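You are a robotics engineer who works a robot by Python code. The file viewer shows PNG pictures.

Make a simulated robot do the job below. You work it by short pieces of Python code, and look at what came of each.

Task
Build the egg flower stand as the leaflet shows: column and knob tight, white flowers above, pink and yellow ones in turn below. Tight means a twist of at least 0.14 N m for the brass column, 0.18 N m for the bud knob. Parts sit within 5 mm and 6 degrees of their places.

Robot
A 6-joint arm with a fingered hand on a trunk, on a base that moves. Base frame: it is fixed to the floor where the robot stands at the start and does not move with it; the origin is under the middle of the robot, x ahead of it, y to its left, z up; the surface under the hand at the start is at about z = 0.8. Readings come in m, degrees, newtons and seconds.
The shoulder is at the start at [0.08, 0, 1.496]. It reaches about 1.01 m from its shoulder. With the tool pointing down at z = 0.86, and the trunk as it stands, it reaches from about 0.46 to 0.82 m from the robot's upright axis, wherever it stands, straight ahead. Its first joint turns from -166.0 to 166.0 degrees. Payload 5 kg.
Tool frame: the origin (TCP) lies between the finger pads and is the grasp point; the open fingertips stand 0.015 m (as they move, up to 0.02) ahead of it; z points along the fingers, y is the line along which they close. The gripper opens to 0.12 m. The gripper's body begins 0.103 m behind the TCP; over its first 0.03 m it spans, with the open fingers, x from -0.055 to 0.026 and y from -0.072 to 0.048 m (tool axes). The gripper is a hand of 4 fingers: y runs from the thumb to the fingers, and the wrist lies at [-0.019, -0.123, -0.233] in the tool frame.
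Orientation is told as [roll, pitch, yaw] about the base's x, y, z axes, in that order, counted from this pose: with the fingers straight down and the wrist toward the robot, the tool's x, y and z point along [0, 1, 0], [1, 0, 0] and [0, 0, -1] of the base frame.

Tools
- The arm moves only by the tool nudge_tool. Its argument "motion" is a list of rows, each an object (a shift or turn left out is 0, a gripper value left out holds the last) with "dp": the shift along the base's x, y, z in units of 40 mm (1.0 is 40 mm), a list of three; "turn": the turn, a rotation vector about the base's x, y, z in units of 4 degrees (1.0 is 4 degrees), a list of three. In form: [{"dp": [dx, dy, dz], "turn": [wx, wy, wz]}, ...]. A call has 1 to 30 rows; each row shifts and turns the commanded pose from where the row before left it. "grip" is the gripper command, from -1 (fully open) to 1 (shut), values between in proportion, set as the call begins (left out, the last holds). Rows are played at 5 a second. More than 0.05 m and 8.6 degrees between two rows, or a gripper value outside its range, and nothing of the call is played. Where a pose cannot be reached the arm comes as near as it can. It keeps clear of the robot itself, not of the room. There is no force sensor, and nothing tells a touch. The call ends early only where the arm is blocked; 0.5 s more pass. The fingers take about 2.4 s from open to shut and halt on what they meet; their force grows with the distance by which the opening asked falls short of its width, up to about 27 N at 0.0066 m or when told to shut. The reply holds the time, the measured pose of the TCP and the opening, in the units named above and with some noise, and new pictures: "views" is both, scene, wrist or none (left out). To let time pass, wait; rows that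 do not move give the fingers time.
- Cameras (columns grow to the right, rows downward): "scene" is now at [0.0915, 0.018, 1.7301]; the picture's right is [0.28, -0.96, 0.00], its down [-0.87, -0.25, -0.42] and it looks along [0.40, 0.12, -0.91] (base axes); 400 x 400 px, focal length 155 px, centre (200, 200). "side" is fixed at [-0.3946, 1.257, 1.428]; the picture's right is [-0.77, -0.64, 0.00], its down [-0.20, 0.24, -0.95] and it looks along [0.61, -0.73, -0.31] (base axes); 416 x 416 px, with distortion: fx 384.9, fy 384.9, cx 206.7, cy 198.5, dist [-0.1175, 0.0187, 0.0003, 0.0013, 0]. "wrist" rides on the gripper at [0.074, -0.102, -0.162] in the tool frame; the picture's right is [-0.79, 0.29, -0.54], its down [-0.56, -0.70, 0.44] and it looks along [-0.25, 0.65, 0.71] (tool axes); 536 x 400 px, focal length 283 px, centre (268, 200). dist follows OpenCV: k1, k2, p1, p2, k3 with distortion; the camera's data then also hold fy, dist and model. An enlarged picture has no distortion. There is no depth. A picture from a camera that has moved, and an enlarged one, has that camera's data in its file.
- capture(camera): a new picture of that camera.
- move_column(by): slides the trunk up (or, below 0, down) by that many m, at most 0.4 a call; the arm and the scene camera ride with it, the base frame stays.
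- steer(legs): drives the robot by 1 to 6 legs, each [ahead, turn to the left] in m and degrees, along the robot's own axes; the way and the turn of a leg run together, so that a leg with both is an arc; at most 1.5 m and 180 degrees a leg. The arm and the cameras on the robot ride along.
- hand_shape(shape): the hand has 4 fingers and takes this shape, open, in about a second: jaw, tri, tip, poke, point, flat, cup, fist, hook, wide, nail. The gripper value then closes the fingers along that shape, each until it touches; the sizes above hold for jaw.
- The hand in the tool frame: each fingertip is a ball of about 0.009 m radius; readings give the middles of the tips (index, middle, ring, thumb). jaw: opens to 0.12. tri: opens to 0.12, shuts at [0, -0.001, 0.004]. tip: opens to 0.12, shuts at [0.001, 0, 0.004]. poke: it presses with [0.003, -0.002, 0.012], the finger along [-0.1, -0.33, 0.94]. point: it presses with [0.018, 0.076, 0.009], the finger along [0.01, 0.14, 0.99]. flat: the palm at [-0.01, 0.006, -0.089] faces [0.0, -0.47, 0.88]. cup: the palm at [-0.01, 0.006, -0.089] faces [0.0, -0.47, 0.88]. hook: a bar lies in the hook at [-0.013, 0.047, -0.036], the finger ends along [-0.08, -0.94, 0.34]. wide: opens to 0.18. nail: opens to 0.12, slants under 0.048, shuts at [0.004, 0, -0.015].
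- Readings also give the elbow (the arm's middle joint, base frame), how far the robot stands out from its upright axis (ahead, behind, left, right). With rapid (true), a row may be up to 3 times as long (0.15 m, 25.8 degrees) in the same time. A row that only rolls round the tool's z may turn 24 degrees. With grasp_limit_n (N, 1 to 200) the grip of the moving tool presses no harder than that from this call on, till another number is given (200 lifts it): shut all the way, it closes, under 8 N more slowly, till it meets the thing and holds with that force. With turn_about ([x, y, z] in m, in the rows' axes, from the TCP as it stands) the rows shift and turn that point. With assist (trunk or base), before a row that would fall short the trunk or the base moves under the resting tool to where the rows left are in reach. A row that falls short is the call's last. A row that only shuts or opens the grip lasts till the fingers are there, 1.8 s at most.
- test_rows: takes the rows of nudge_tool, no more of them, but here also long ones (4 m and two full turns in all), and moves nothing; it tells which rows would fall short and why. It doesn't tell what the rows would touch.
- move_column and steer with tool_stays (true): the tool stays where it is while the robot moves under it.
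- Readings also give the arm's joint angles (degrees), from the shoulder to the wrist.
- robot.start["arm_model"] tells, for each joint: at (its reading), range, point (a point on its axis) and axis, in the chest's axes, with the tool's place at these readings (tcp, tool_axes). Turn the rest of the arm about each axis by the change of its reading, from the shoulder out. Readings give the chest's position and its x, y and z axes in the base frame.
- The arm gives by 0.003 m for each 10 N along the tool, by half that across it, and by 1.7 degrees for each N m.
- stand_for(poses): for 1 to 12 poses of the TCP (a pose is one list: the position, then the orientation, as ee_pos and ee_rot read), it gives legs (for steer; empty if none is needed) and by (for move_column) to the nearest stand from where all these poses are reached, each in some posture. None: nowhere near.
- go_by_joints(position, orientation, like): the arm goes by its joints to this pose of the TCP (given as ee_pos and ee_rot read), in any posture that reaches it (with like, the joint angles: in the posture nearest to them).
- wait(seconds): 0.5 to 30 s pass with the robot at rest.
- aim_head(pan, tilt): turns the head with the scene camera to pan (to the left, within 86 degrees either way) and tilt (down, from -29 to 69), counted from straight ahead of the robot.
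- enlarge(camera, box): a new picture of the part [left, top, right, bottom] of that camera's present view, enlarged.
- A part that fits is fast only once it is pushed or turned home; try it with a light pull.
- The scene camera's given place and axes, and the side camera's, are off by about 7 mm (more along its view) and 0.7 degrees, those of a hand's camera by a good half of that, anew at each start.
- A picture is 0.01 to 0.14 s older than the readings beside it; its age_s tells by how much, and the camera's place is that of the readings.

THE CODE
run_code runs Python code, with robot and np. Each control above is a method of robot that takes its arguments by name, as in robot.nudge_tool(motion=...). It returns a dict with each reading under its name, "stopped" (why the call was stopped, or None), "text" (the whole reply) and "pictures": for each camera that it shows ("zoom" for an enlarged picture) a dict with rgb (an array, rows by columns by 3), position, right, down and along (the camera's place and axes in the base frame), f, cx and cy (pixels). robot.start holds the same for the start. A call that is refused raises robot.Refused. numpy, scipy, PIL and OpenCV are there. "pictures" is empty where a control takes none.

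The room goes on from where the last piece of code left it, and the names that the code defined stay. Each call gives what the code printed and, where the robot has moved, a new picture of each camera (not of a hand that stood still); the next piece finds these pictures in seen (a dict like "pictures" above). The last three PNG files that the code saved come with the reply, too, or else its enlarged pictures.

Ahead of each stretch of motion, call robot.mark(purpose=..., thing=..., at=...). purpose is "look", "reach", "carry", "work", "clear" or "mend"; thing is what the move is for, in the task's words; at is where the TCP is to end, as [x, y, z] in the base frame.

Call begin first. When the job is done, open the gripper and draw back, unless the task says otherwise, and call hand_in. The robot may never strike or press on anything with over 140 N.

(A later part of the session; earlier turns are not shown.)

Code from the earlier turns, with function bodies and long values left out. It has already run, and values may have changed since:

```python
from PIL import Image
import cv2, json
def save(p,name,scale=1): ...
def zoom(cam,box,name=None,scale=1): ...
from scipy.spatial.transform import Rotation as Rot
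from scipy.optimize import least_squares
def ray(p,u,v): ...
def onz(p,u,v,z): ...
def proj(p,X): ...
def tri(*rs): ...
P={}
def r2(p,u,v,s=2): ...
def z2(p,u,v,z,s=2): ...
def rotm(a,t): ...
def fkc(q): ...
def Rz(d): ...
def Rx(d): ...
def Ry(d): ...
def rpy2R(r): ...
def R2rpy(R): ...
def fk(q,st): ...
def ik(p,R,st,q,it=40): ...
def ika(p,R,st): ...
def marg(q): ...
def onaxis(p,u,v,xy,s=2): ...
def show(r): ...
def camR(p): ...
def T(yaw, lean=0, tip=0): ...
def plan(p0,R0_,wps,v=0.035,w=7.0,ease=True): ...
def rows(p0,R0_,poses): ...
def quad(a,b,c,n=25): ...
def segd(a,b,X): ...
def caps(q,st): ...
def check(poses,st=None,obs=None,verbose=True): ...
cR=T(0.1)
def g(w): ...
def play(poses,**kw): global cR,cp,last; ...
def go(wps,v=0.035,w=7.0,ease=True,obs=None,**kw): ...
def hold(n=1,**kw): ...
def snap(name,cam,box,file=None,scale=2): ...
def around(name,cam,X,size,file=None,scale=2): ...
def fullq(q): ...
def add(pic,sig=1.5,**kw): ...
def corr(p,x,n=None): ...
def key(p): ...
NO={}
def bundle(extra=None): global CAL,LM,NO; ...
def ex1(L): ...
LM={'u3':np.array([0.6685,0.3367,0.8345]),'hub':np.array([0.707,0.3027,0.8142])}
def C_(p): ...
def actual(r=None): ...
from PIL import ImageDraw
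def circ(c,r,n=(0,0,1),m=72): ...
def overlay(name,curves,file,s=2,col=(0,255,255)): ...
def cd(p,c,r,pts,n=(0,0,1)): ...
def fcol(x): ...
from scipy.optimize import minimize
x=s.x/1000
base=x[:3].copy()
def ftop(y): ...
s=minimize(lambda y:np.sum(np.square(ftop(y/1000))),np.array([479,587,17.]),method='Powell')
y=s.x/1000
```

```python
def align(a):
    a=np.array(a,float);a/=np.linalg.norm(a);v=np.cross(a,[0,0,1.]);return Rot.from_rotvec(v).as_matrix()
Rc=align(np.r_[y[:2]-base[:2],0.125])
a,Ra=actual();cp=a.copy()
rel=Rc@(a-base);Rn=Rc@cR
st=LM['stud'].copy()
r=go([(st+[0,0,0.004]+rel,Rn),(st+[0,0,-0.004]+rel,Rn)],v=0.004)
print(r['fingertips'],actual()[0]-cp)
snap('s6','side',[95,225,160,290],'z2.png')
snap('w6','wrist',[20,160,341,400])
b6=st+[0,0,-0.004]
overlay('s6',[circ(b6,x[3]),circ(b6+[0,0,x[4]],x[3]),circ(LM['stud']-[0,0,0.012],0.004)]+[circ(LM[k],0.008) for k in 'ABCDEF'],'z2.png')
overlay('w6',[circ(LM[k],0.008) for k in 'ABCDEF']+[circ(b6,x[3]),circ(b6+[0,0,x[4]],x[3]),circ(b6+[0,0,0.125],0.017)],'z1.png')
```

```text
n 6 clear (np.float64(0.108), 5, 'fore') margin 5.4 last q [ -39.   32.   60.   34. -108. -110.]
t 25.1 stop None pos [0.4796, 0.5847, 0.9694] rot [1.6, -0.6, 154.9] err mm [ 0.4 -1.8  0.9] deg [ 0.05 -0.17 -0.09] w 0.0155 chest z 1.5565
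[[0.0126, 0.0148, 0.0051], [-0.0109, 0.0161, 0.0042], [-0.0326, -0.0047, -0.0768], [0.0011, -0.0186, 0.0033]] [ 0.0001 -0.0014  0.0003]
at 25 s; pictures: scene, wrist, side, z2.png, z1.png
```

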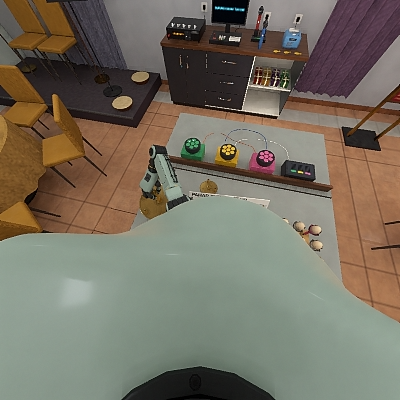

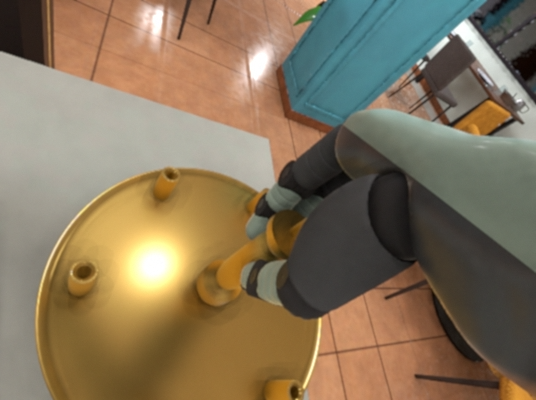

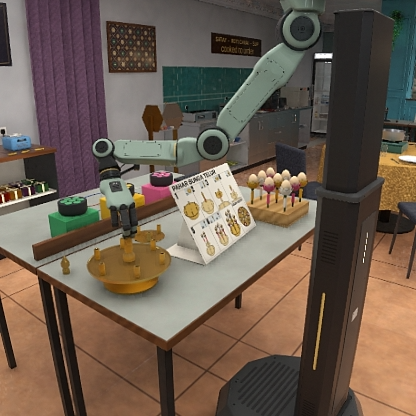

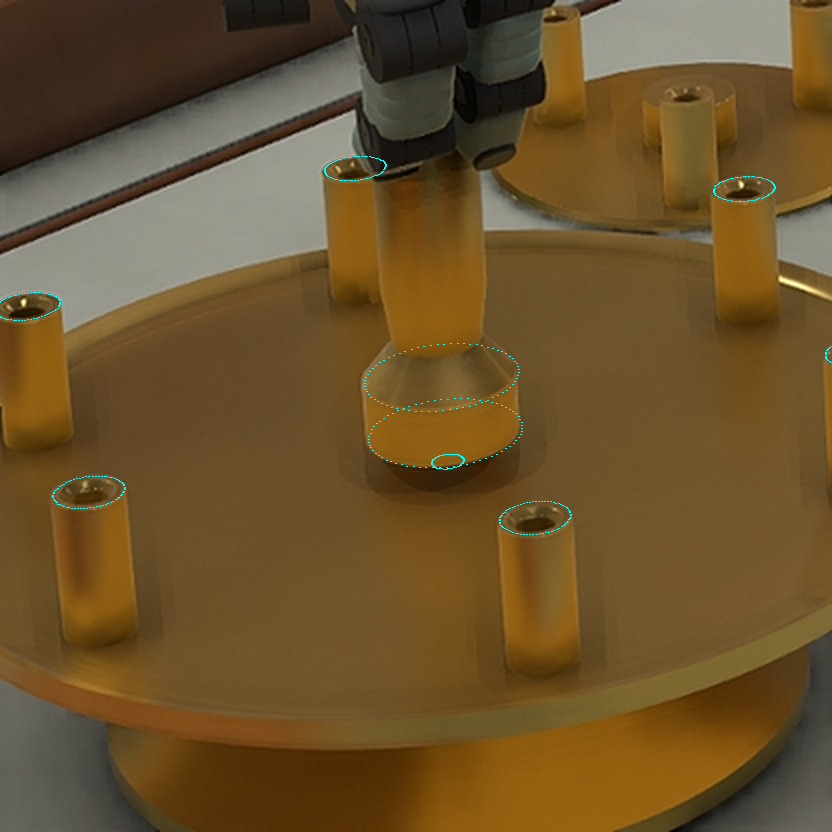

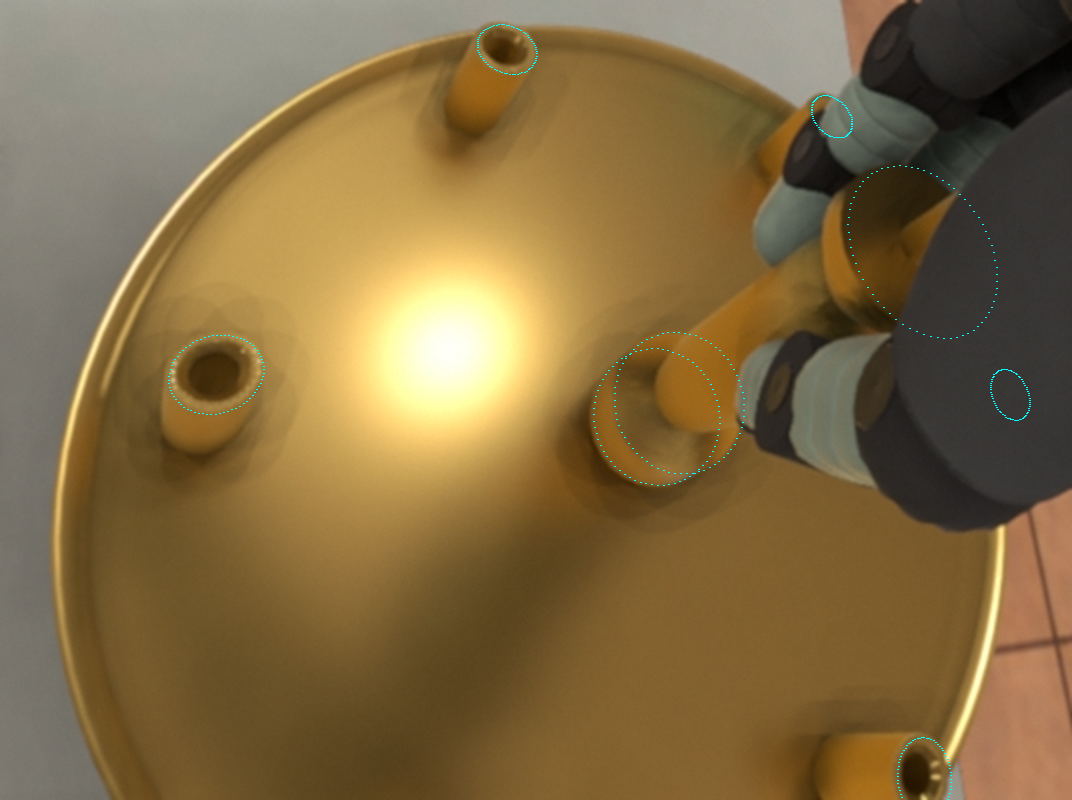

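```python
robot.mark(purpose='work',thing='brass column',at=[0.479,0.585,0.962])
r=go([(cp+[0,0,-0.0035],cR)],v=0.002)
print(r['fingertips'],actual()[0]-cp)
snap('s7','side',[95,225,160,290],'z2.png')
overlay('s7',[circ(b6-[0,0,0.0035],x[3]),circ(b6+[0,0,x[4]-0.0035],x[3])],'z2.png')
```

```text
n 4 clear (np.float64(0.107), 3, 'fore') margin 7.0 last q [ -39.   32.   59.   34. -108. -110.]
t 25.9 stop None pos [0.4807, 0.5846, 0.9665] rot [1.5, -0.5, 154.9] err mm [ 1.5 -1.9  1.5] deg [ 0.1  -0.3  -0.09] w 0.0152 chest z 1.5566
[[0.0116, 0.0157, 0.0045], [-0.0109, 0.0161, 0.0042], [-0.0326, -0.0047, -0.0768], [0.0008, -0.0185, 0.0033]] [ 0.0013 -0.0013  0.0018]
at 26 s; pictures: scene, wrist, side, z2.png
```

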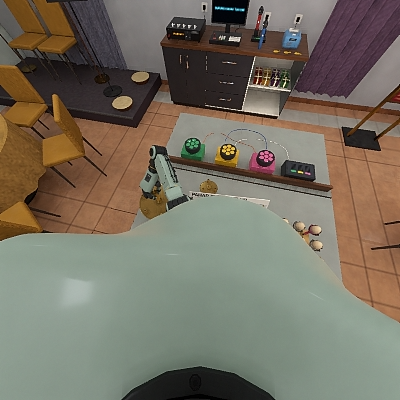

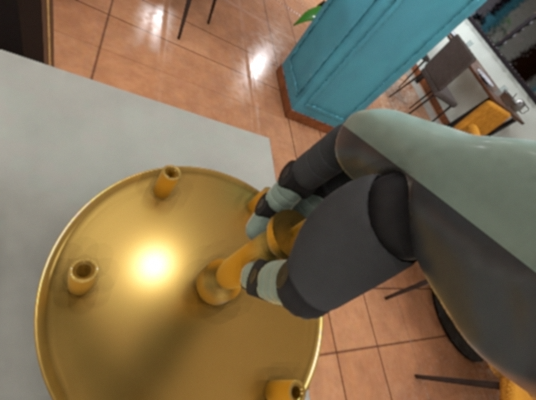

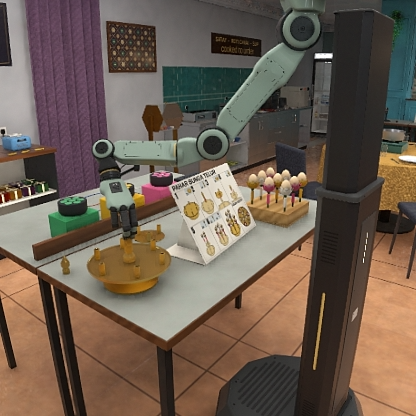

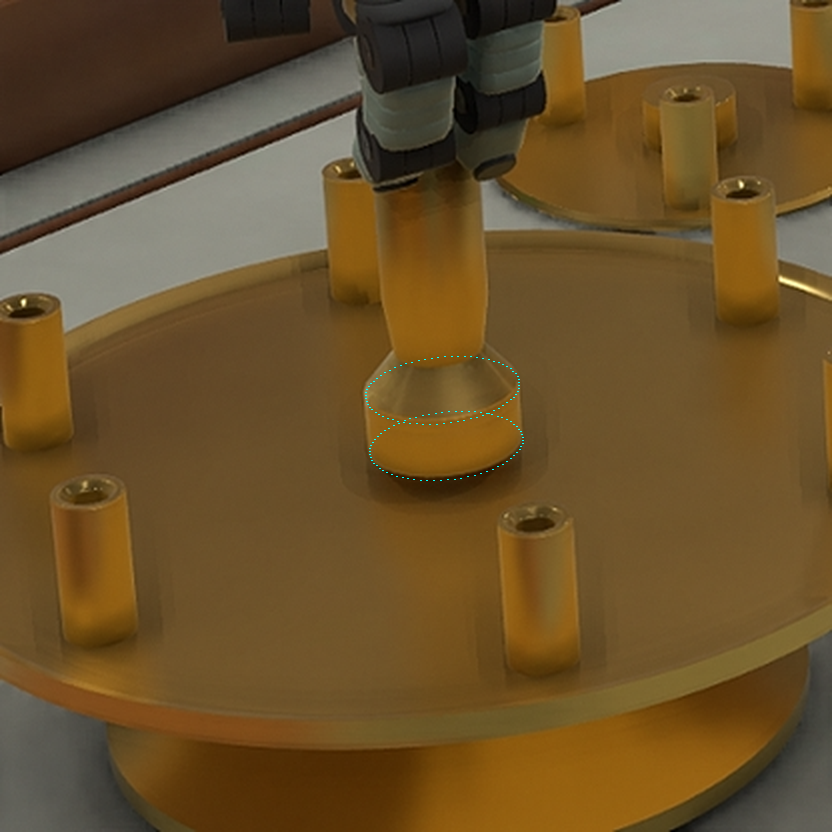

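```python
def turnposes(ang,dz=0,dxy=(0,0),step=8.3,ease=True):
    n=int(np.ceil(abs(ang)/step))+(1 if ease else 0);wt=np.ones(n)
    if ease and n>2: wt[0]=0.6;wt[-1]=0.5
    s=np.cumsum(wt)/wt.sum()
    return [(cp+np.r_[np.array(dxy)*t,dz*t],Rz(ang*t)@cR) for t in s]
ps=turnposes(-105,-0.0005);check(ps);r=play(ps)
print(r['fingertips'],actual()[0],actual()[0]-cp)
def look(n):
    snap(n,'side',[90,195,175,280])
    overlay(n,[circ(LM[k],0.008) for k in 'ABCDEF']+[circ([st[0],st[1],0.871+0.0154],0.0188),circ([st[0],st[1],0.871],0.0188)],'z2.png')
look('s8')
```

```text
n 14 clear (np.float64(0.083), 5, 'fore') margin 8.9 last q [-46.   2. 102.   4. -66.  -4.]
t 29.1 stop None pos [0.4796, 0.5845, 0.9665] rot [1.7, -0.6, 49.9] err mm [ 0.4 -2.   2. ] deg [-0.11  0.07 -0.09] w 0.0152 chest z 1.5565
[[0.0119, 0.015, 0.0051], [-0.012, 0.0156, 0.0046], [-0.0326, -0.0047, -0.0768], [0.0007, -0.0191, 0.0026]] [0.4791 0.5841 0.9658] [-0.     -0.0024  0.0014]
at 29 s; pictures: scene, wrist, side, z2.png
```

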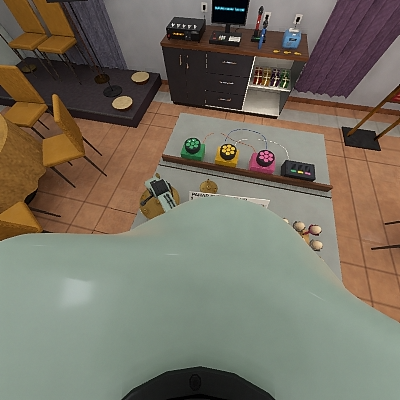

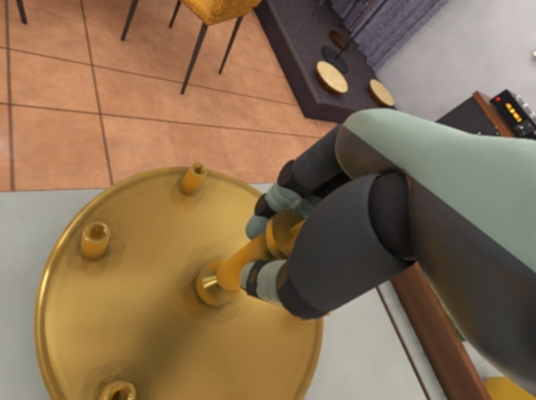

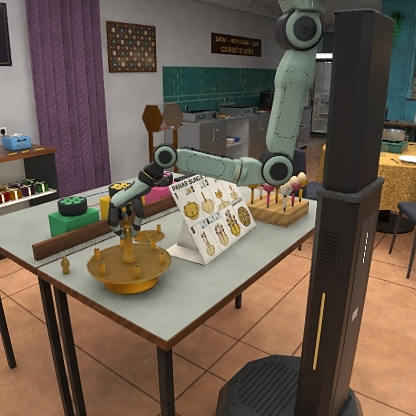

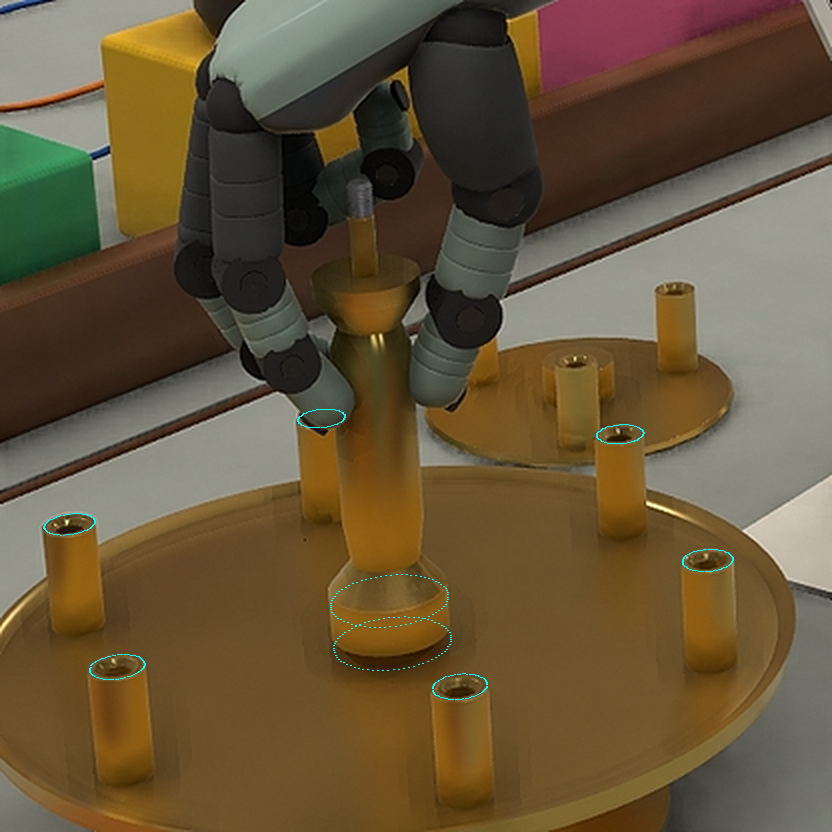

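```python
snap('w8','wrist',[20,160,341,400])
ps=turnposes(-105,-0.0005,dxy=(0,0.0005));check(ps);r=play(ps)
print(r['fingertips'],actual()[0],actual()[0]-cp,r['joint angles'],r.get("joints allow a turn about the tool's z of"))
look('s9')
snap('w9','wrist',[20,160,341,400])
overlay('w9',[circ(LM[k],0.008) for k in 'ABCDEF'],'z1.png')
overlay('w8',[circ(LM[k],0.008) for k in 'ABCDEF'],'z3.png')
```

```text
n 14 clear (np.float64(0.132), 0, 'hand') margin 4.4 last q [ -64.   24.   72.  -36. -111.  111.]
t 32.3 stop None pos [0.4794, 0.5845, 0.9653] rot [1.9, -0.6, -54.8] err mm [ 0.2 -2.5  1.3] deg [ 0.21 -0.07  0.21] w 0.0147 chest z 1.5564
[[0.0121, 0.0142, 0.0043], [-0.0105, 0.0144, 0.0035], [-0.0326, -0.0047, -0.0768], [-0.0003, -0.0203, 0.0031]] [0.479  0.5844 0.9657] [-0.0001 -0.0026  0.0018] [-63.5, 22.9, 0.0, 73.6, -36.0, -110.7, 110.3] [10.0, -240.0]
at 32 s; pictures: scene, wrist, side, z2.png, z1.png, z3.png
```

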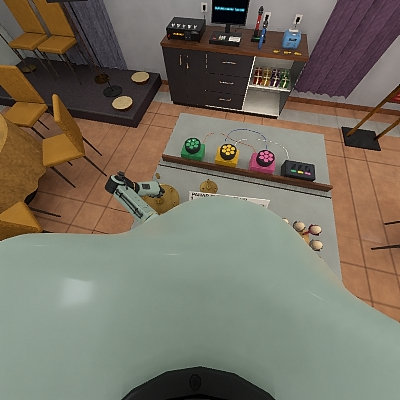

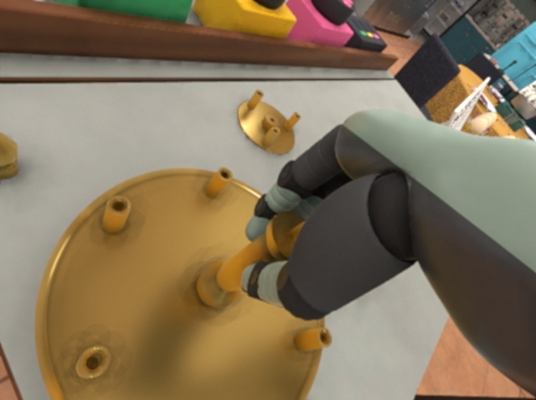

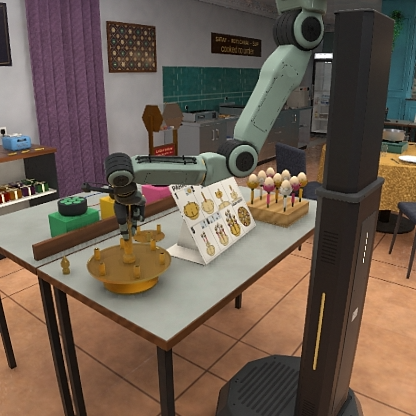

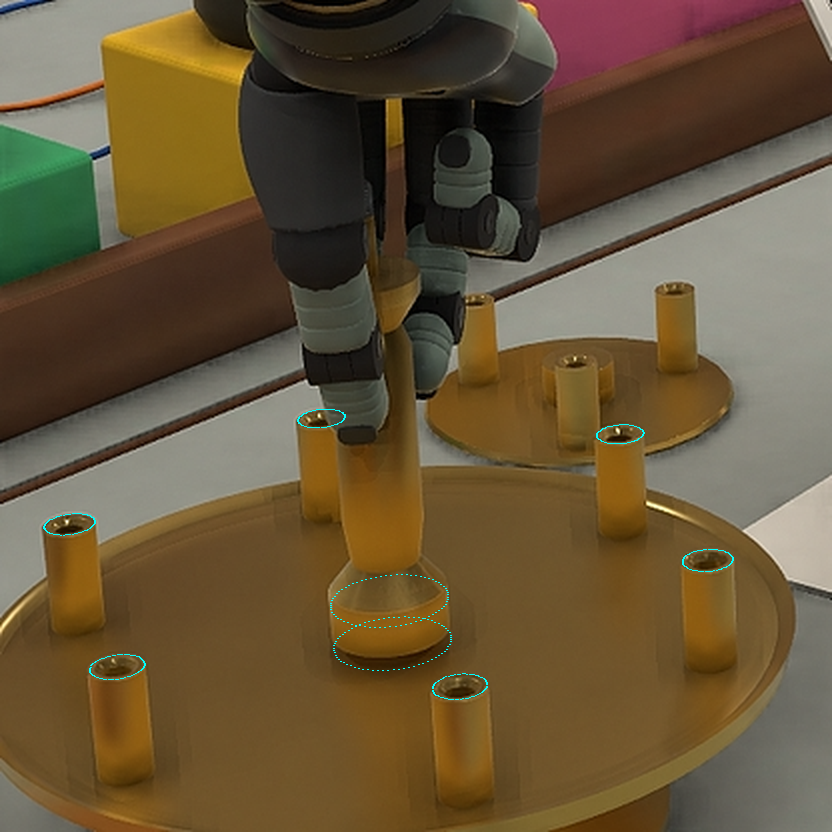

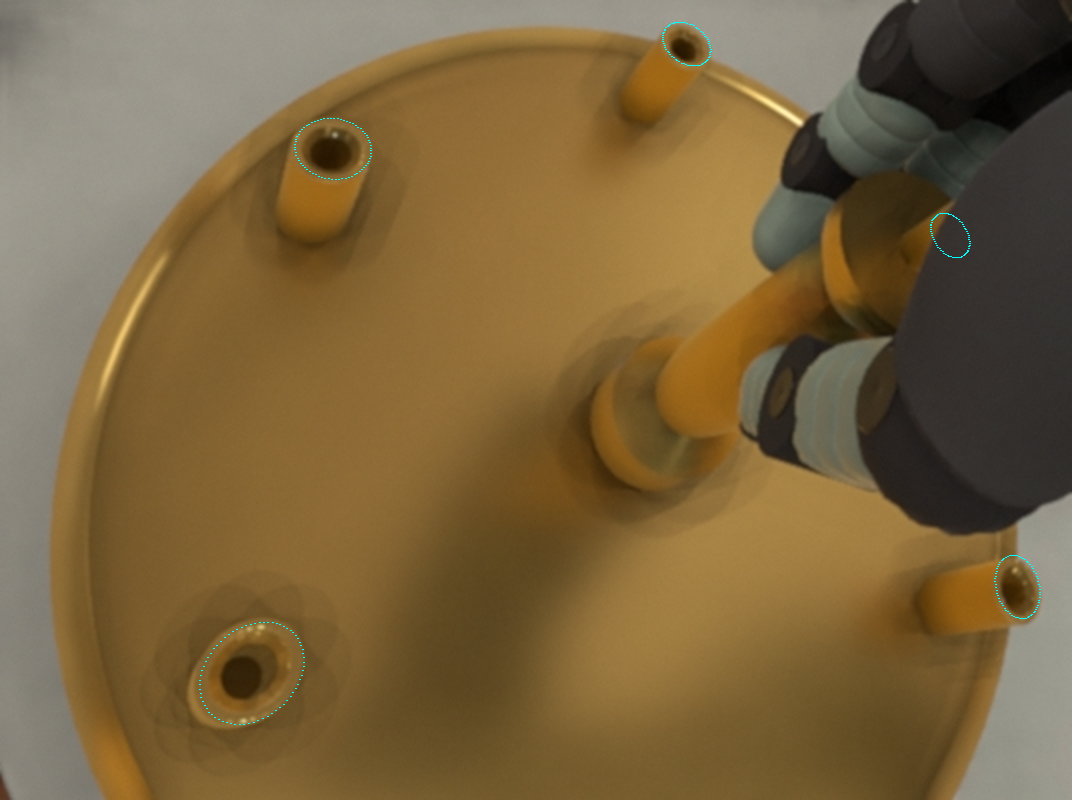

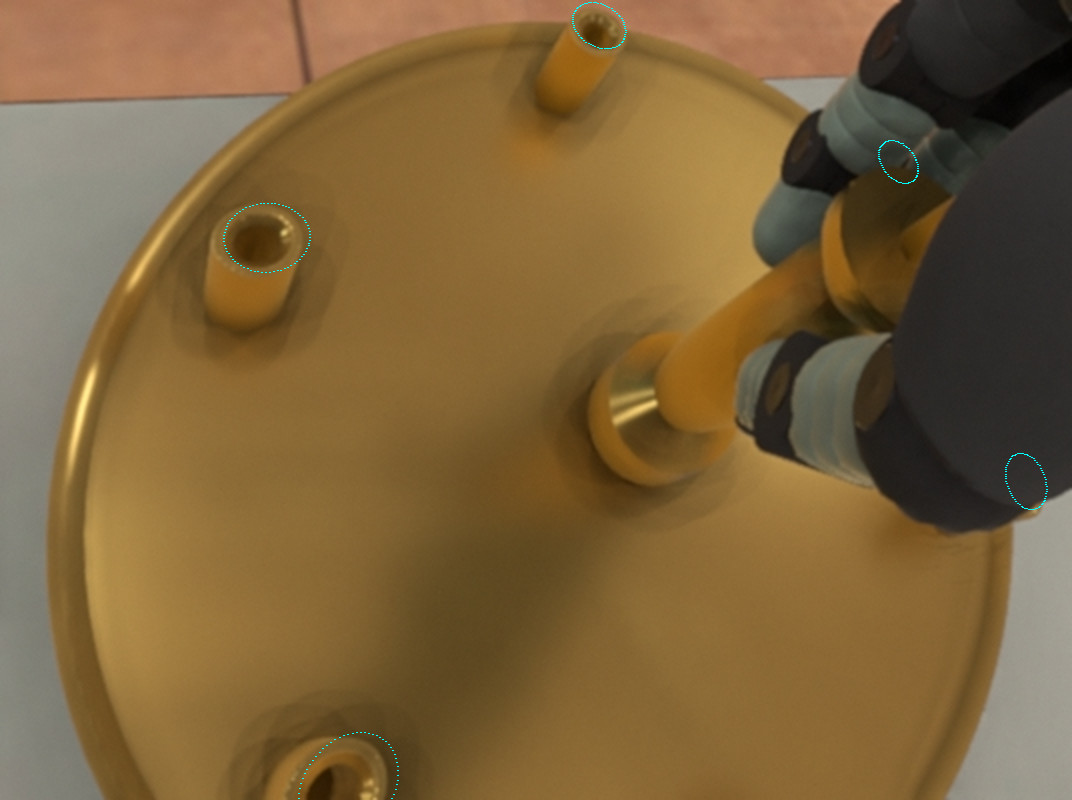

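```python
add('w9',2,F=(248,673),A=(332,149),B=(685,44),D=(1017,588))
add('w8',2,E=(260,239),F=(597,26))
add('w6',2,C=(214,372),D=(506,47),A=(922,769))
bundle(ex1)
def rollposes(ang,step=18,R=None):
    R=cR if R is None else R
    n=int(np.ceil(abs(ang)/step))+1;wt=np.ones(n);wt[0]=0.5;wt[-1]=0.5
    s=np.cumsum(wt)/wt.sum()
    return [(cp.copy(),Rz(ang*t)@R) for t in s]
ps=[(cp.copy(),cR),(cp.copy(),T(-55))]+rollposes(217,R=T(-55));check(ps)
r=play(ps,grip=g(0.04))
print(r['fingertips'],actual()[0],actual()[0]-cp,r['joint angles'],r.get("joints allow a turn about the tool's z of"))
look('s10')
```

```text
side [-0.0024  0.001  -0.0076  0.1735  0.1763  0.0823]
scene [-0.0008  0.005  -0.0067  0.0684 -0.3953  0.4029]
wrist [ 0.0014  0.0025 -0.     -0.3232 -0.0527 -0.0952]
A [0.5688 0.6423 0.9073] [0.4 0.4 0.7]
B [0.5736 0.5355 0.9072] [0.4 0.4 0.7]
C [0.4833 0.4783 0.9071] [0.5 0.5 0.7]
D [0.3889 0.528  0.9071] [0.5 0.5 0.7]
E [0.3846 0.6344 0.9071] [0.5 0.5 0.7]
F [0.4738 0.6922 0.9073] [0.4 0.4 0.7]
col [0.6962 0.5716 0.9563] [0.6 0.4 0.7]
cup [0.6962 0.5715 0.926 ] [0.6 0.4 0.8]
eP [ 0.5121 -0.3182  0.9811] [2.8 3.3 2.4]
eW [ 0.5077 -0.2357  0.9819] [2.6 2.9 2.2]
eY [ 0.5046 -0.1553  0.981 ] [2.3 2.5 2.1]
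hub [0.6987 0.308  0.8225] [1.1 0.9 1.9]
knob [0.6843 0.6955 0.865 ] [0.7 0.5 0.9]
stud [0.4788 0.5852 0.8829] [0.4 0.4 0.8]
tc [0.7941 0.7461 0.8018] [1.6 1.3 2.3]
u1 [0.7448 0.3234 0.8413] [1.2 1.  1.1]
u2 [0.6895 0.2598 0.8413] [1.2 1.1 1.1]
u3 [0.6618 0.3409 0.8413] [1.4 1.2 1.1]
rms 0.6740519684220317
big ('c_tray', 'col', 497, 41, 1.5) [ 0.  -1.8]
big ('w1', 'A', 536, 546, 1.5) [-2.3  0.7]
big ('w1', 'F', 197, 635, 1.5) [ 1.9 -1.3]
big ('w1', 'tc', 666, 165, 1.5) [-2.1  1.2]
big ('c_top', 'u2', 439, 355, 1.5) [0.8 2.3]
n 16 clear (np.float64(0.085), 12, 'fore') margin 3.7 last q [ -40.   32.   58.   33. -109. -117.]
t 37.2 stop None pos [0.481, 0.5844, 0.9654] rot [-0.2, 0.0, 161.8] err mm [ 1.8 -2.6  1.4] deg [ 0.19 -0.06 -0.2 ] w 0.0401 chest z 1.556
[[0.0118, 0.0292, 0.0053], [-0.0111, 0.029, 0.0036], [-0.0326, -0.0096, -0.0666], [-0.0008, -0.0298, 0.0042]] [0.4802 0.5845 0.9655] [ 0.001  -0.0025  0.0015] [-39.1, 32.1, 0.0, 58.7, 32.5, -109.5, -116.7] [220.0, -30.0]
at 37 s; pictures: scene, wrist, side, z2.png
```

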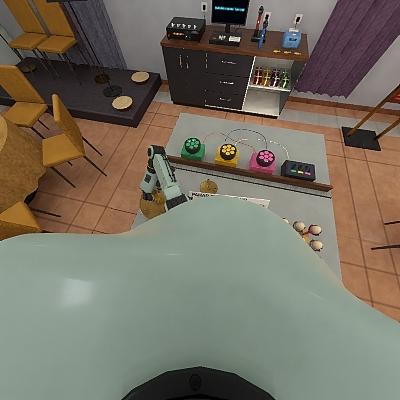

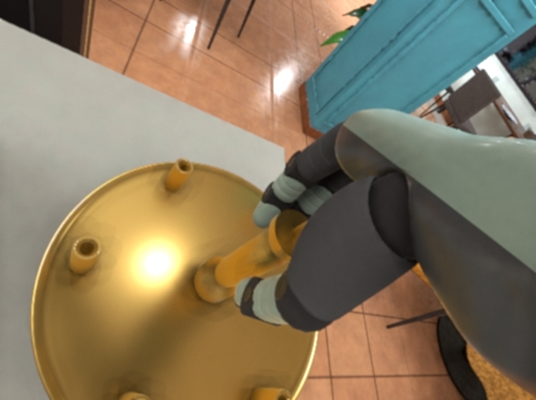

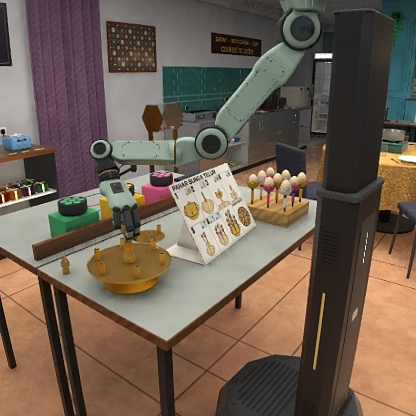

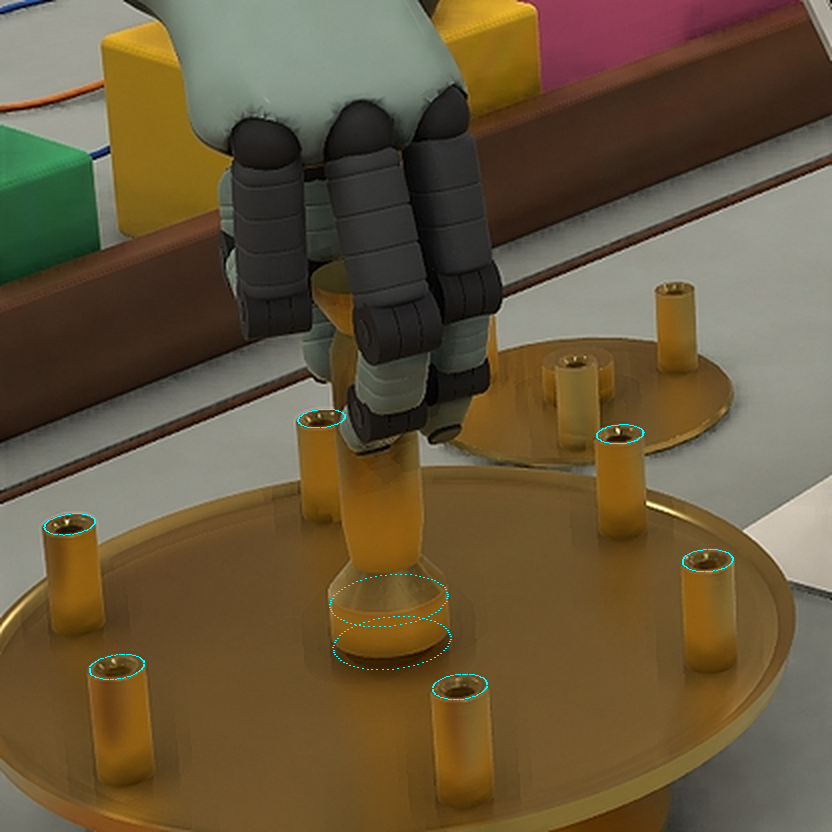

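```python
from scipy.ndimage import map_coordinates,gaussian_filter
st=LM['stud'].copy()
def edgez(name,xy,r,zs,front=50):
    p=C_(name);im=np.asarray(p['rgb']).astype(float);im=gaussian_filter(im,(0.7,0.7,0))
    b=np.arctan2(p['position'][1]-xy[1],p['position'][0]-xy[0])+np.radians(np.linspace(-front,front,41));out=[]
    for z in zs:
        X=np.c_[xy[0]+r*np.cos(b),xy[1]+r*np.sin(b),np.full(len(b),z)];uv=proj(p,X)-0.5
        out.append([map_coordinates(im[...,c],[uv[:,1],uv[:,0]],order=1).mean() for c in range(3)])
    gr=np.linalg.norm(np.gradient(np.array(out),axis=0),axis=1)
    return [(round(float(zs[i]),5),round(float(gr[i]),2)) for i in range(1,len(zs)-1) if gr[i]>gr[i-1] and gr[i]>=gr[i+1] and gr[i]>0.3*gr.max()]
def gap(n):
    snap(n,'side',[108,240,152,284]);print('foot edges',edgez(n,st[:2],0.0188,np.arange(0.866,0.897,0.00005)))
gap('g1')
cp=cp+np.array([0.0007,-0.0025,0.0015])
r=play([(np.array([st[0],st[1],0.965]),cR)],grip=1,grasp_limit_n=15)
r=hold(1)
print(r['fingertips'])
ps=rollposes(-220,14);check(ps);r=play(ps)
print(r['fingertips'],actual()[0]-cp)
gap('g2');look('s11')
```

```text
foot edges [(0.87545, 5.13), (0.89155, 1.75)]
t 37.9 stop None pos [0.4782, 0.5856, 0.9656] rot [-0.1, 0.0, 161.7] err mm [-0.6  0.4  0.6] deg [ 0.1  -0.03 -0.3 ] w 0.0283 chest z 1.556
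t 38.7 stop None pos [0.4784, 0.5858, 0.9657] rot [-0.1, 0.0, 161.7] err mm [-0.4  0.6  0.7] deg [ 0.1  -0.03 -0.3 ] w 0.0191 chest z 1.556
[[0.0103, 0.0176, 0.0046], [-0.0114, 0.0165, 0.0043], [-0.0326, -0.0096, -0.0666], [0.0001, -0.0215, 0.0025]]
n 17 clear (np.float64(0.085), 3, 'fore') margin 2.3 last q [ -63.   25.   71.  -34. -113.  112.]
t 42.6 stop None pos [0.4784, 0.5853, 0.9655] rot [0.2, -0.2, -58.4] err mm [-0.4  0.1  0.5] deg [-0.06 -0.28 -0.4 ] w 0.0159 chest z 1.556
[[0.0116, 0.0151, 0.0047], [-0.011, 0.0147, 0.0048], [-0.0322, -0.0052, -0.0767], [0.0004, -0.0189, 0.0036]] [-0.0009 -0.0004  0.0003]
foot edges [(0.87475, 4.55), (0.8908, 1.82)]
at 43 s; pictures: scene, wrist, side, z2.png
```

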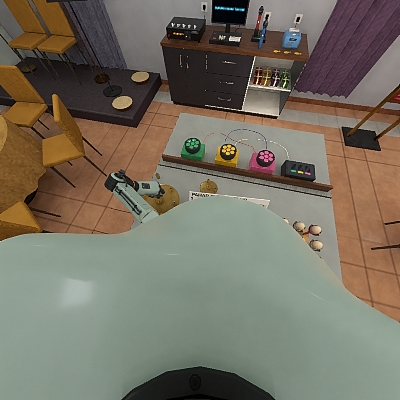

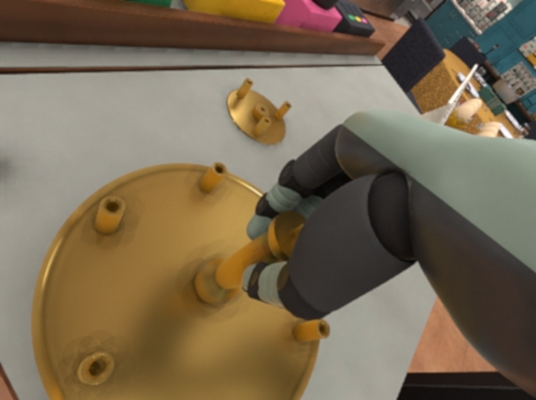

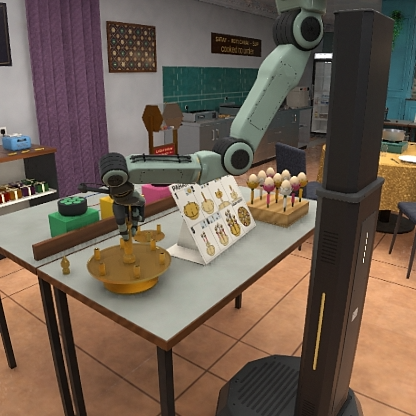

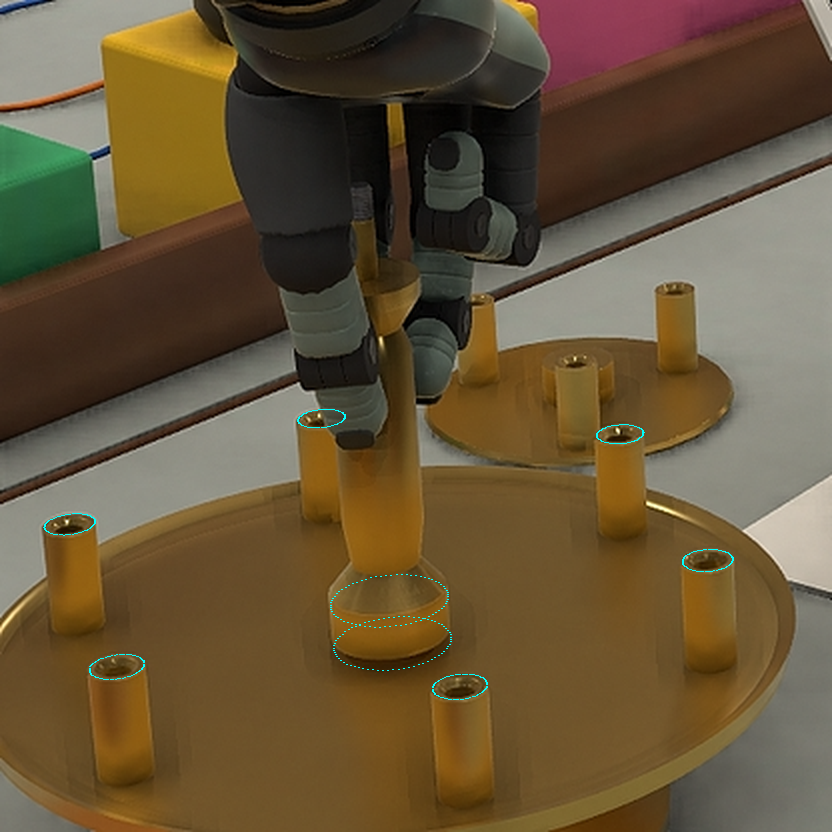

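```python
for k in 'DEF': print(k,edgez('s11',LM[k][:2],0.008,np.arange(0.864,0.880,0.00005)))
def traypose(n,ref='s11',keys='ADEFC',box=[90,195,175,280]):
    p=snap(n,'side',box);a=cv2.cvtColor(np.asarray(P[ref]['rgb']).astype(np.uint8),cv2.COLOR_RGB2GRAY);b=cv2.cvtColor(np.asarray(p['rgb']).astype(np.uint8),cv2.COLOR_RGB2GRAY)
    a=cv2.resize(a,None,fx=3,fy=3,interpolation=cv2.INTER_CUBIC);b=cv2.resize(b,None,fx=3,fy=3,interpolation=cv2.INTER_CUBIC);out={}
    for k in keys:
        u,v=(proj(C_(ref),LM[k]-[0,0,0.008])*3).astype(int)
        t=a[v-50:v+50,u-50:u+50];u0,v0=max(u-100,0),v-90;m=cv2.matchTemplate(b[v0:v+90,u0:u+100],t,cv2.TM_CCOEFF_NORMED);_,mx,_,l=cv2.minMaxLoc(m)
        out[k]=(round((l[0]+u0-(u-50))*0.21,1),round((l[1]+v0-(v-50))*0.21,1),round(mx,2))
    print('socket shifts mm (right,down)',out);return max(max(abs(o[0]),abs(o[1])) if o[2]>0.7 else 9 for o in out.values())
def back(ang,w=0.035):
    ps=[(cp.copy(),cR)]+rollposes(ang,20);check(ps,verbose=False);return play(ps,grip=g(w))
for i in range(3):
    back(220)
    hold(1,grip=1,grasp_limit_n=15)
    r=play(rollposes(-220,15))
    gap('g');
    if traypose('tp')>1.5: break
```

```text
D [(0.86625, 0.25), (0.8677, 0.25), (0.87075, 0.81), (0.87245, 0.44), (0.873, 0.41), (0.87775, 0.33), (0.87875, 0.35), (0.87955, 0.34)]
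E [(0.8641, 0.9), (0.86455, 1.0), (0.86975, 0.47), (0.8702, 0.5), (0.87255, 0.42), (0.87285, 0.42), (0.873, 0.42), (0.87315, 0.42), (0.87645, 0.33), (0.87815, 0.42)]
F [(0.8648, 0.36), (0.86535, 0.37), (0.8708, 0.82), (0.8727, 0.51), (0.8733, 0.46), (0.87385, 0.45), (0.8759, 0.25), (0.878, 0.37), (0.8796, 0.31), (0.87975, 0.31)]
t 47.3 stop None pos [0.4793, 0.5862, 0.9646] rot [-0.1, -0.2, 161.9] err mm [ 0.5  1.  -0.4] deg [ 0.16  0.16 -0.1 ] w 0.0355 chest z 1.556
t 48.6 stop None pos [0.4789, 0.5851, 0.9654] rot [0.0, -0.1, 161.7] err mm [ 0.1 -0.1  0.4] deg [ 0.03  0.1  -0.3 ] w 0.018 chest z 1.556
t 52.4 stop None pos [0.4791, 0.5857, 0.9657] rot [0.0, 0.3, -58.3] err mm [0.3 0.5 0.7] deg [ 0.25  0.16 -0.3 ] w 0.0169 chest z 1.556
foot edges [(0.87395, 4.19), (0.89005, 1.93)]
socket shifts mm (right,down) {'A': (np.float64(0.0), np.float64(0.0), 1.0), 'D': (np.float64(0.0), np.float64(0.0), 1.0), 'E': (np.float64(0.0), np.float64(0.0), 1.0), 'F': (np.float64(0.0), np.float64(0.0), 0.99), 'C': (np.float64(0.0), np.float64(0.0), 0.96)}
t 57.2 stop None pos [0.4801, 0.5846, 0.9654] rot [-0.1, -0.1, 161.8] err mm [ 1.3 -0.6  0.4] deg [ 0.13  0.06 -0.2 ] w 0.0357 chest z 1.556
t 58.5 stop None pos [0.4799, 0.5846, 0.9649] rot [0.0, -0.1, 161.8] err mm [ 1.1 -0.6 -0.1] deg [ 0.03  0.1  -0.2 ] w 0.0183 chest z 1.556
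t 62.6 stop None pos [0.4783, 0.5868, 0.9652] rot [0.0, -0.2, -58.2] err mm [-0.5  1.6  0.2] deg [-0.17 -0.11 -0.2 ] w 0.017 chest z 1.556
foot edges [(0.87325, 3.27), (0.88845, 1.12), (0.8893, 1.8)]
socket shifts mm (right,down) {'A': (np.float64(0.0), np.float64(0.0), 1.0), 'D': (np.float64(0.0), np.float64(0.0), 0.99), 'E': (np.float64(0.0), np.float64(0.0), 0.99), 'F': (np.float64(0.0), np.float64(0.0), 0.99), 'C': (np.float64(0.0), np.float64(0.0), 0.99)}
t 67.2 stop None pos [0.4804, 0.5868, 0.9642] rot [0.0, -0.2, 161.6] err mm [ 1.6  1.6 -0.8] deg [ 0.06  0.19 -0.4 ] w 0.0358 chest z 1.556
t 69.3 stop None pos [0.4805, 0.5865, 0.9641] rot [0.1, 0.0, 161.4] err mm [ 1.7  1.3 -0.9] deg [-0.09  0.03 -0.6 ] w 0.0172 chest z 1.556
t 73.0 stop None pos [0.4789, 0.5861, 0.9644] rot [0.5, -0.5, -58.5] err mm [ 0.1  0.9 -0.6] deg [-0.16 -0.69 -0.5 ] w 0.0172 chest z 1.556
foot edges [(0.87085, 1.01), (0.871, 1.01), (0.8725, 2.59), (0.88775, 1.18), (0.88855, 2.04)]
socket shifts mm (right,down) {'A': (np.float64(0.0), np.float64(0.0), 1.0), 'D': (np.float64(0.0), np.float64(0.0), 0.99), 'E': (np.float64(0.0), np.float64(0.0), 0.99), 'F': (np.float64(0.0), np.float64(0.0), 0.99), 'C': (np.float64(0.0), np.float64(0.0), 0.96)}
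at 73 s; pictures: scene, wrist, side, 126_zoom.png, 130_zoom.png, 131_zoom.png
```

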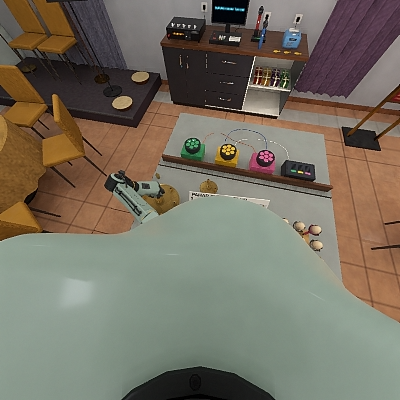

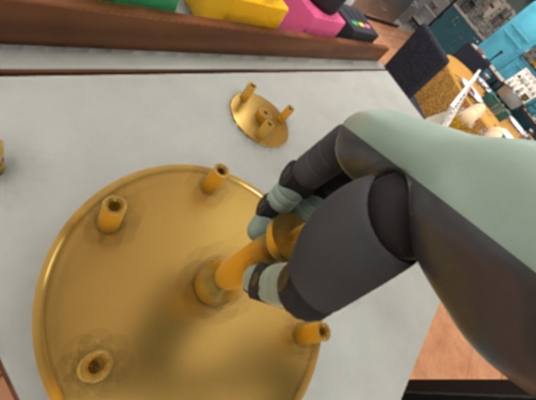

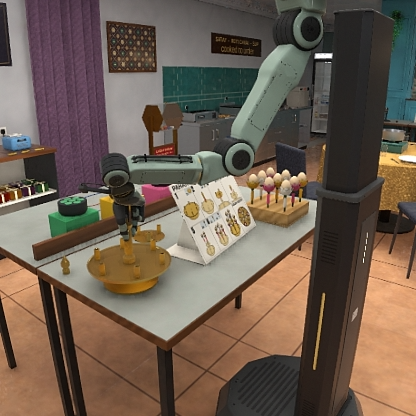

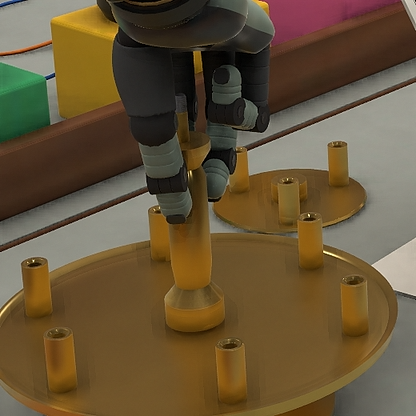

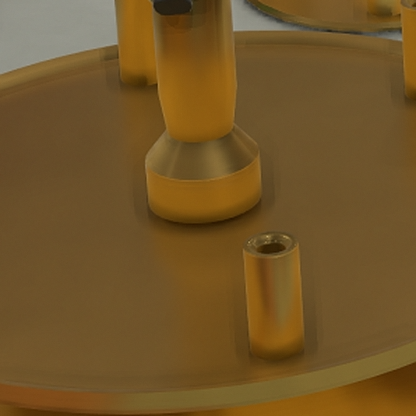

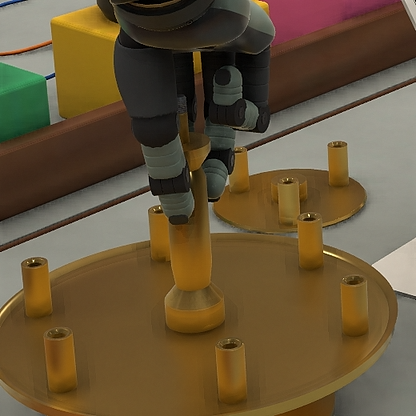

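```python
back(220)
hold(1,grip=1,grasp_limit_n=15)
r=play(rollposes(-220,15))
gap('g');m=traypose('tp')
if m<1.5:
    back(220)
    hold(1,grip=1,grasp_limit_n=20)
    r=play(rollposes(-100,12));print(r['fingertips'])
    gap('g');m=traypose('tp')
```

```text
t 78.2 stop None pos [0.48, 0.5853, 0.965] rot [0.0, 0.0, 161.9] err mm [1.2 0.1 0. ] deg [ 0.   0.  -0.1] w 0.0356 chest z 1.556
t 79.5 stop None pos [0.4795, 0.5853, 0.9648] rot [0.0, 0.0, 161.9] err mm [ 0.7  0.1 -0.2] deg [ 0.   0.  -0.1] w 0.0182 chest z 1.556
t 83.3 stop None pos [0.48, 0.5854, 0.9646] rot [0.6, 0.0, -58.2] err mm [ 1.2  0.2 -0.4] deg [ 0.32 -0.51 -0.2 ] w 0.0154 chest z 1.556
foot edges [(0.86835, 0.55), (0.8687, 0.59), (0.86895, 0.6), (0.86925, 0.61), (0.8696, 0.64), (0.8702, 0.68), (0.8704, 0.7), (0.87065, 0.7), (0.87185, 1.01), (0.8732, 0.59), (0.8737, 0.65), (0.87395, 0.66), (0.87435, 0.63), (0.8753, 0.77), (0.87555, 0.76), (0.8759, 0.73), (0.88705, 1.05), (0.88785, 1.76)]
socket shifts mm (right,down) {'A': (np.float64(0.0), np.float64(0.0), 1.0), 'D': (np.float64(0.0), np.float64(0.0), 0.99), 'E': (np.float64(0.0), np.float64(0.0), 0.99), 'F': (np.float64(0.0), np.float64(0.0), 0.99), 'C': (np.float64(0.0), np.float64(0.0), 0.99)}
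t 88.0 stop None pos [0.479, 0.5859, 0.9659] rot [-0.2, 0.0, 161.8] err mm [0.2 0.7 0.9] deg [ 0.19 -0.06 -0.2 ] w 0.0361 chest z 1.556
t 89.3 stop None pos [0.4796, 0.5854, 0.9662] rot [0.0, 0.0, 161.6] err mm [0.8 0.2 1.2] deg [ 0.   0.  -0.4] w 0.0194 chest z 1.556
t 91.7 stop None pos [0.4807, 0.585, 0.9639] rot [0.2, 0.1, 61.5] err mm [ 1.9 -0.2 -1.1] deg [ 0.01  0.22 -0.5 ] w 0.0165 chest z 1.556
[[0.0118, 0.0149, 0.0042], [-0.0112, 0.0145, 0.0042], [-0.0329, -0.005, -0.0773], [-0.0007, -0.0193, 0.0032]]
foot edges [(0.86885, 0.61), (0.86915, 0.62), (0.86955, 0.62), (0.87005, 0.65), (0.87035, 0.63), (0.87175, 0.62), (0.8732, 0.62), (0.8734, 0.61), (0.8736, 0.62), (0.8751, 0.78), (0.87525, 0.78), (0.8756, 0.77), (0.8759, 0.75), (0.88665, 1.28), (0.8875, 1.96)]
socket shifts mm (right,down) {'A': (np.float64(0.0), np.float64(0.0), 1.0), 'D': (np.float64(0.0), np.float64(0.0), 0.94), 'E': (np.float64(0.0), np.float64(0.0), 0.98), 'F': (np.float64(0.0), np.float64(0.0), 0.94), 'C': (np.float64(0.0), np.float64(0.0), 0.98)}
at 92 s; pictures: scene, wrist, side, 137_zoom.png, 141_zoom.png, 142_zoom.png
```

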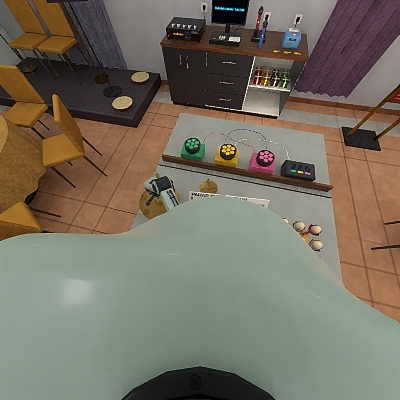

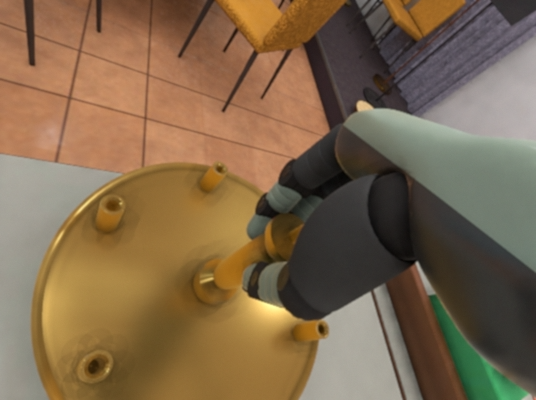

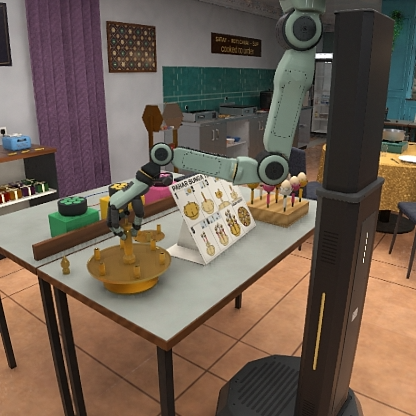

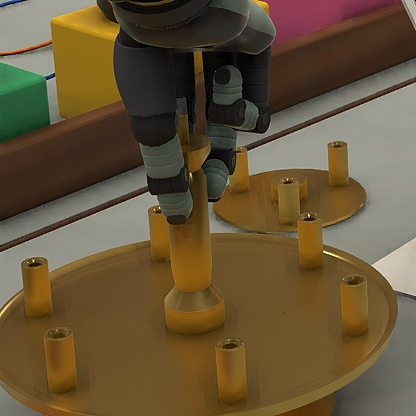

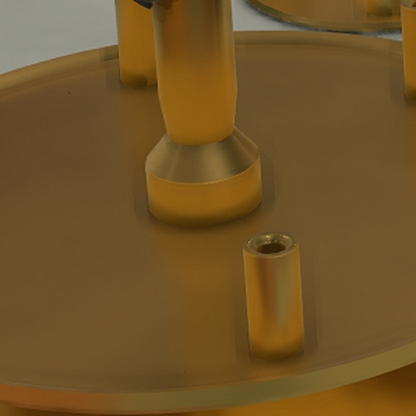

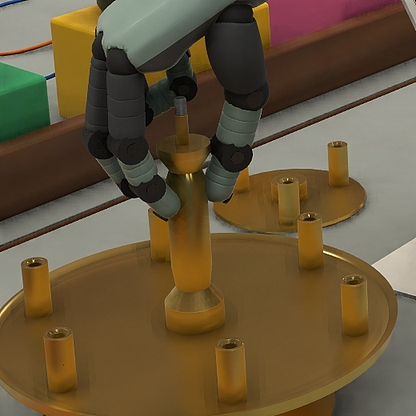

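```python
def gap(n):
    snap(n,'side',[108,240,152,284]);e=edgez(n,st[:2],0.0188,np.arange(0.884,0.892,0.00002));z=max(e,key=lambda t:t[1])[0];print('rim z',z);return z
zp=gap('g')
for i in range(3):
    r=play(rollposes(-40,10));print(r['fingertips'])
    z=gap('g');m=traypose('tp')
    if m>1.0 or zp-z<0.00005: break
    zp=z
```

```text
rim z 0.88748
t 93.0 stop None pos [0.4792, 0.5858, 0.9649] rot [0.2, -0.2, 21.9] err mm [ 0.4  0.6 -0.1] deg [ 0.26 -0.11 -0.1 ] w 0.0162 chest z 1.556
[[0.0118, 0.0149, 0.0042], [-0.0121, 0.0162, 0.0047], [-0.0329, -0.005, -0.0773], [-0.0015, -0.0197, 0.0028]]
rim z 0.8874
socket shifts mm (right,down) {'A': (np.float64(0.0), np.float64(0.0), 1.0), 'D': (np.float64(0.0), np.float64(0.0), 0.94), 'E': (np.float64(0.0), np.float64(0.0), 0.98), 'F': (np.float64(0.0), np.float64(0.0), 0.95), 'C': (np.float64(0.0), np.float64(0.0), 0.94)}
t 95.0 stop None pos [0.4789, 0.5863, 0.9648] rot [0.1, 0.1, -17.5] err mm [ 0.1  1.1 -0.2] deg [0.13 0.06 0.5 ] w 0.0157 chest z 1.5573
[[0.0117, 0.0137, 0.0041], [-0.0121, 0.0162, 0.0047], [-0.0329, -0.005, -0.0773], [-0.003, -0.019, 0.0022]]
rim z 0.88736
socket shifts mm (right,down) {'A': (np.float64(0.0), np.float64(0.0), 1.0), 'D': (np.float64(0.0), np.float64(0.0), 0.99), 'E': (np.float64(0.0), np.float64(0.0), 0.98), 'F': (np.float64(0.0), np.float64(0.0), 0.97), 'C': (np.float64(0.0), np.float64(0.0), 0.97)}
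at 95 s; pictures: scene, wrist, side, 147_zoom.png, 149_zoom.png, 150_zoom.png
```

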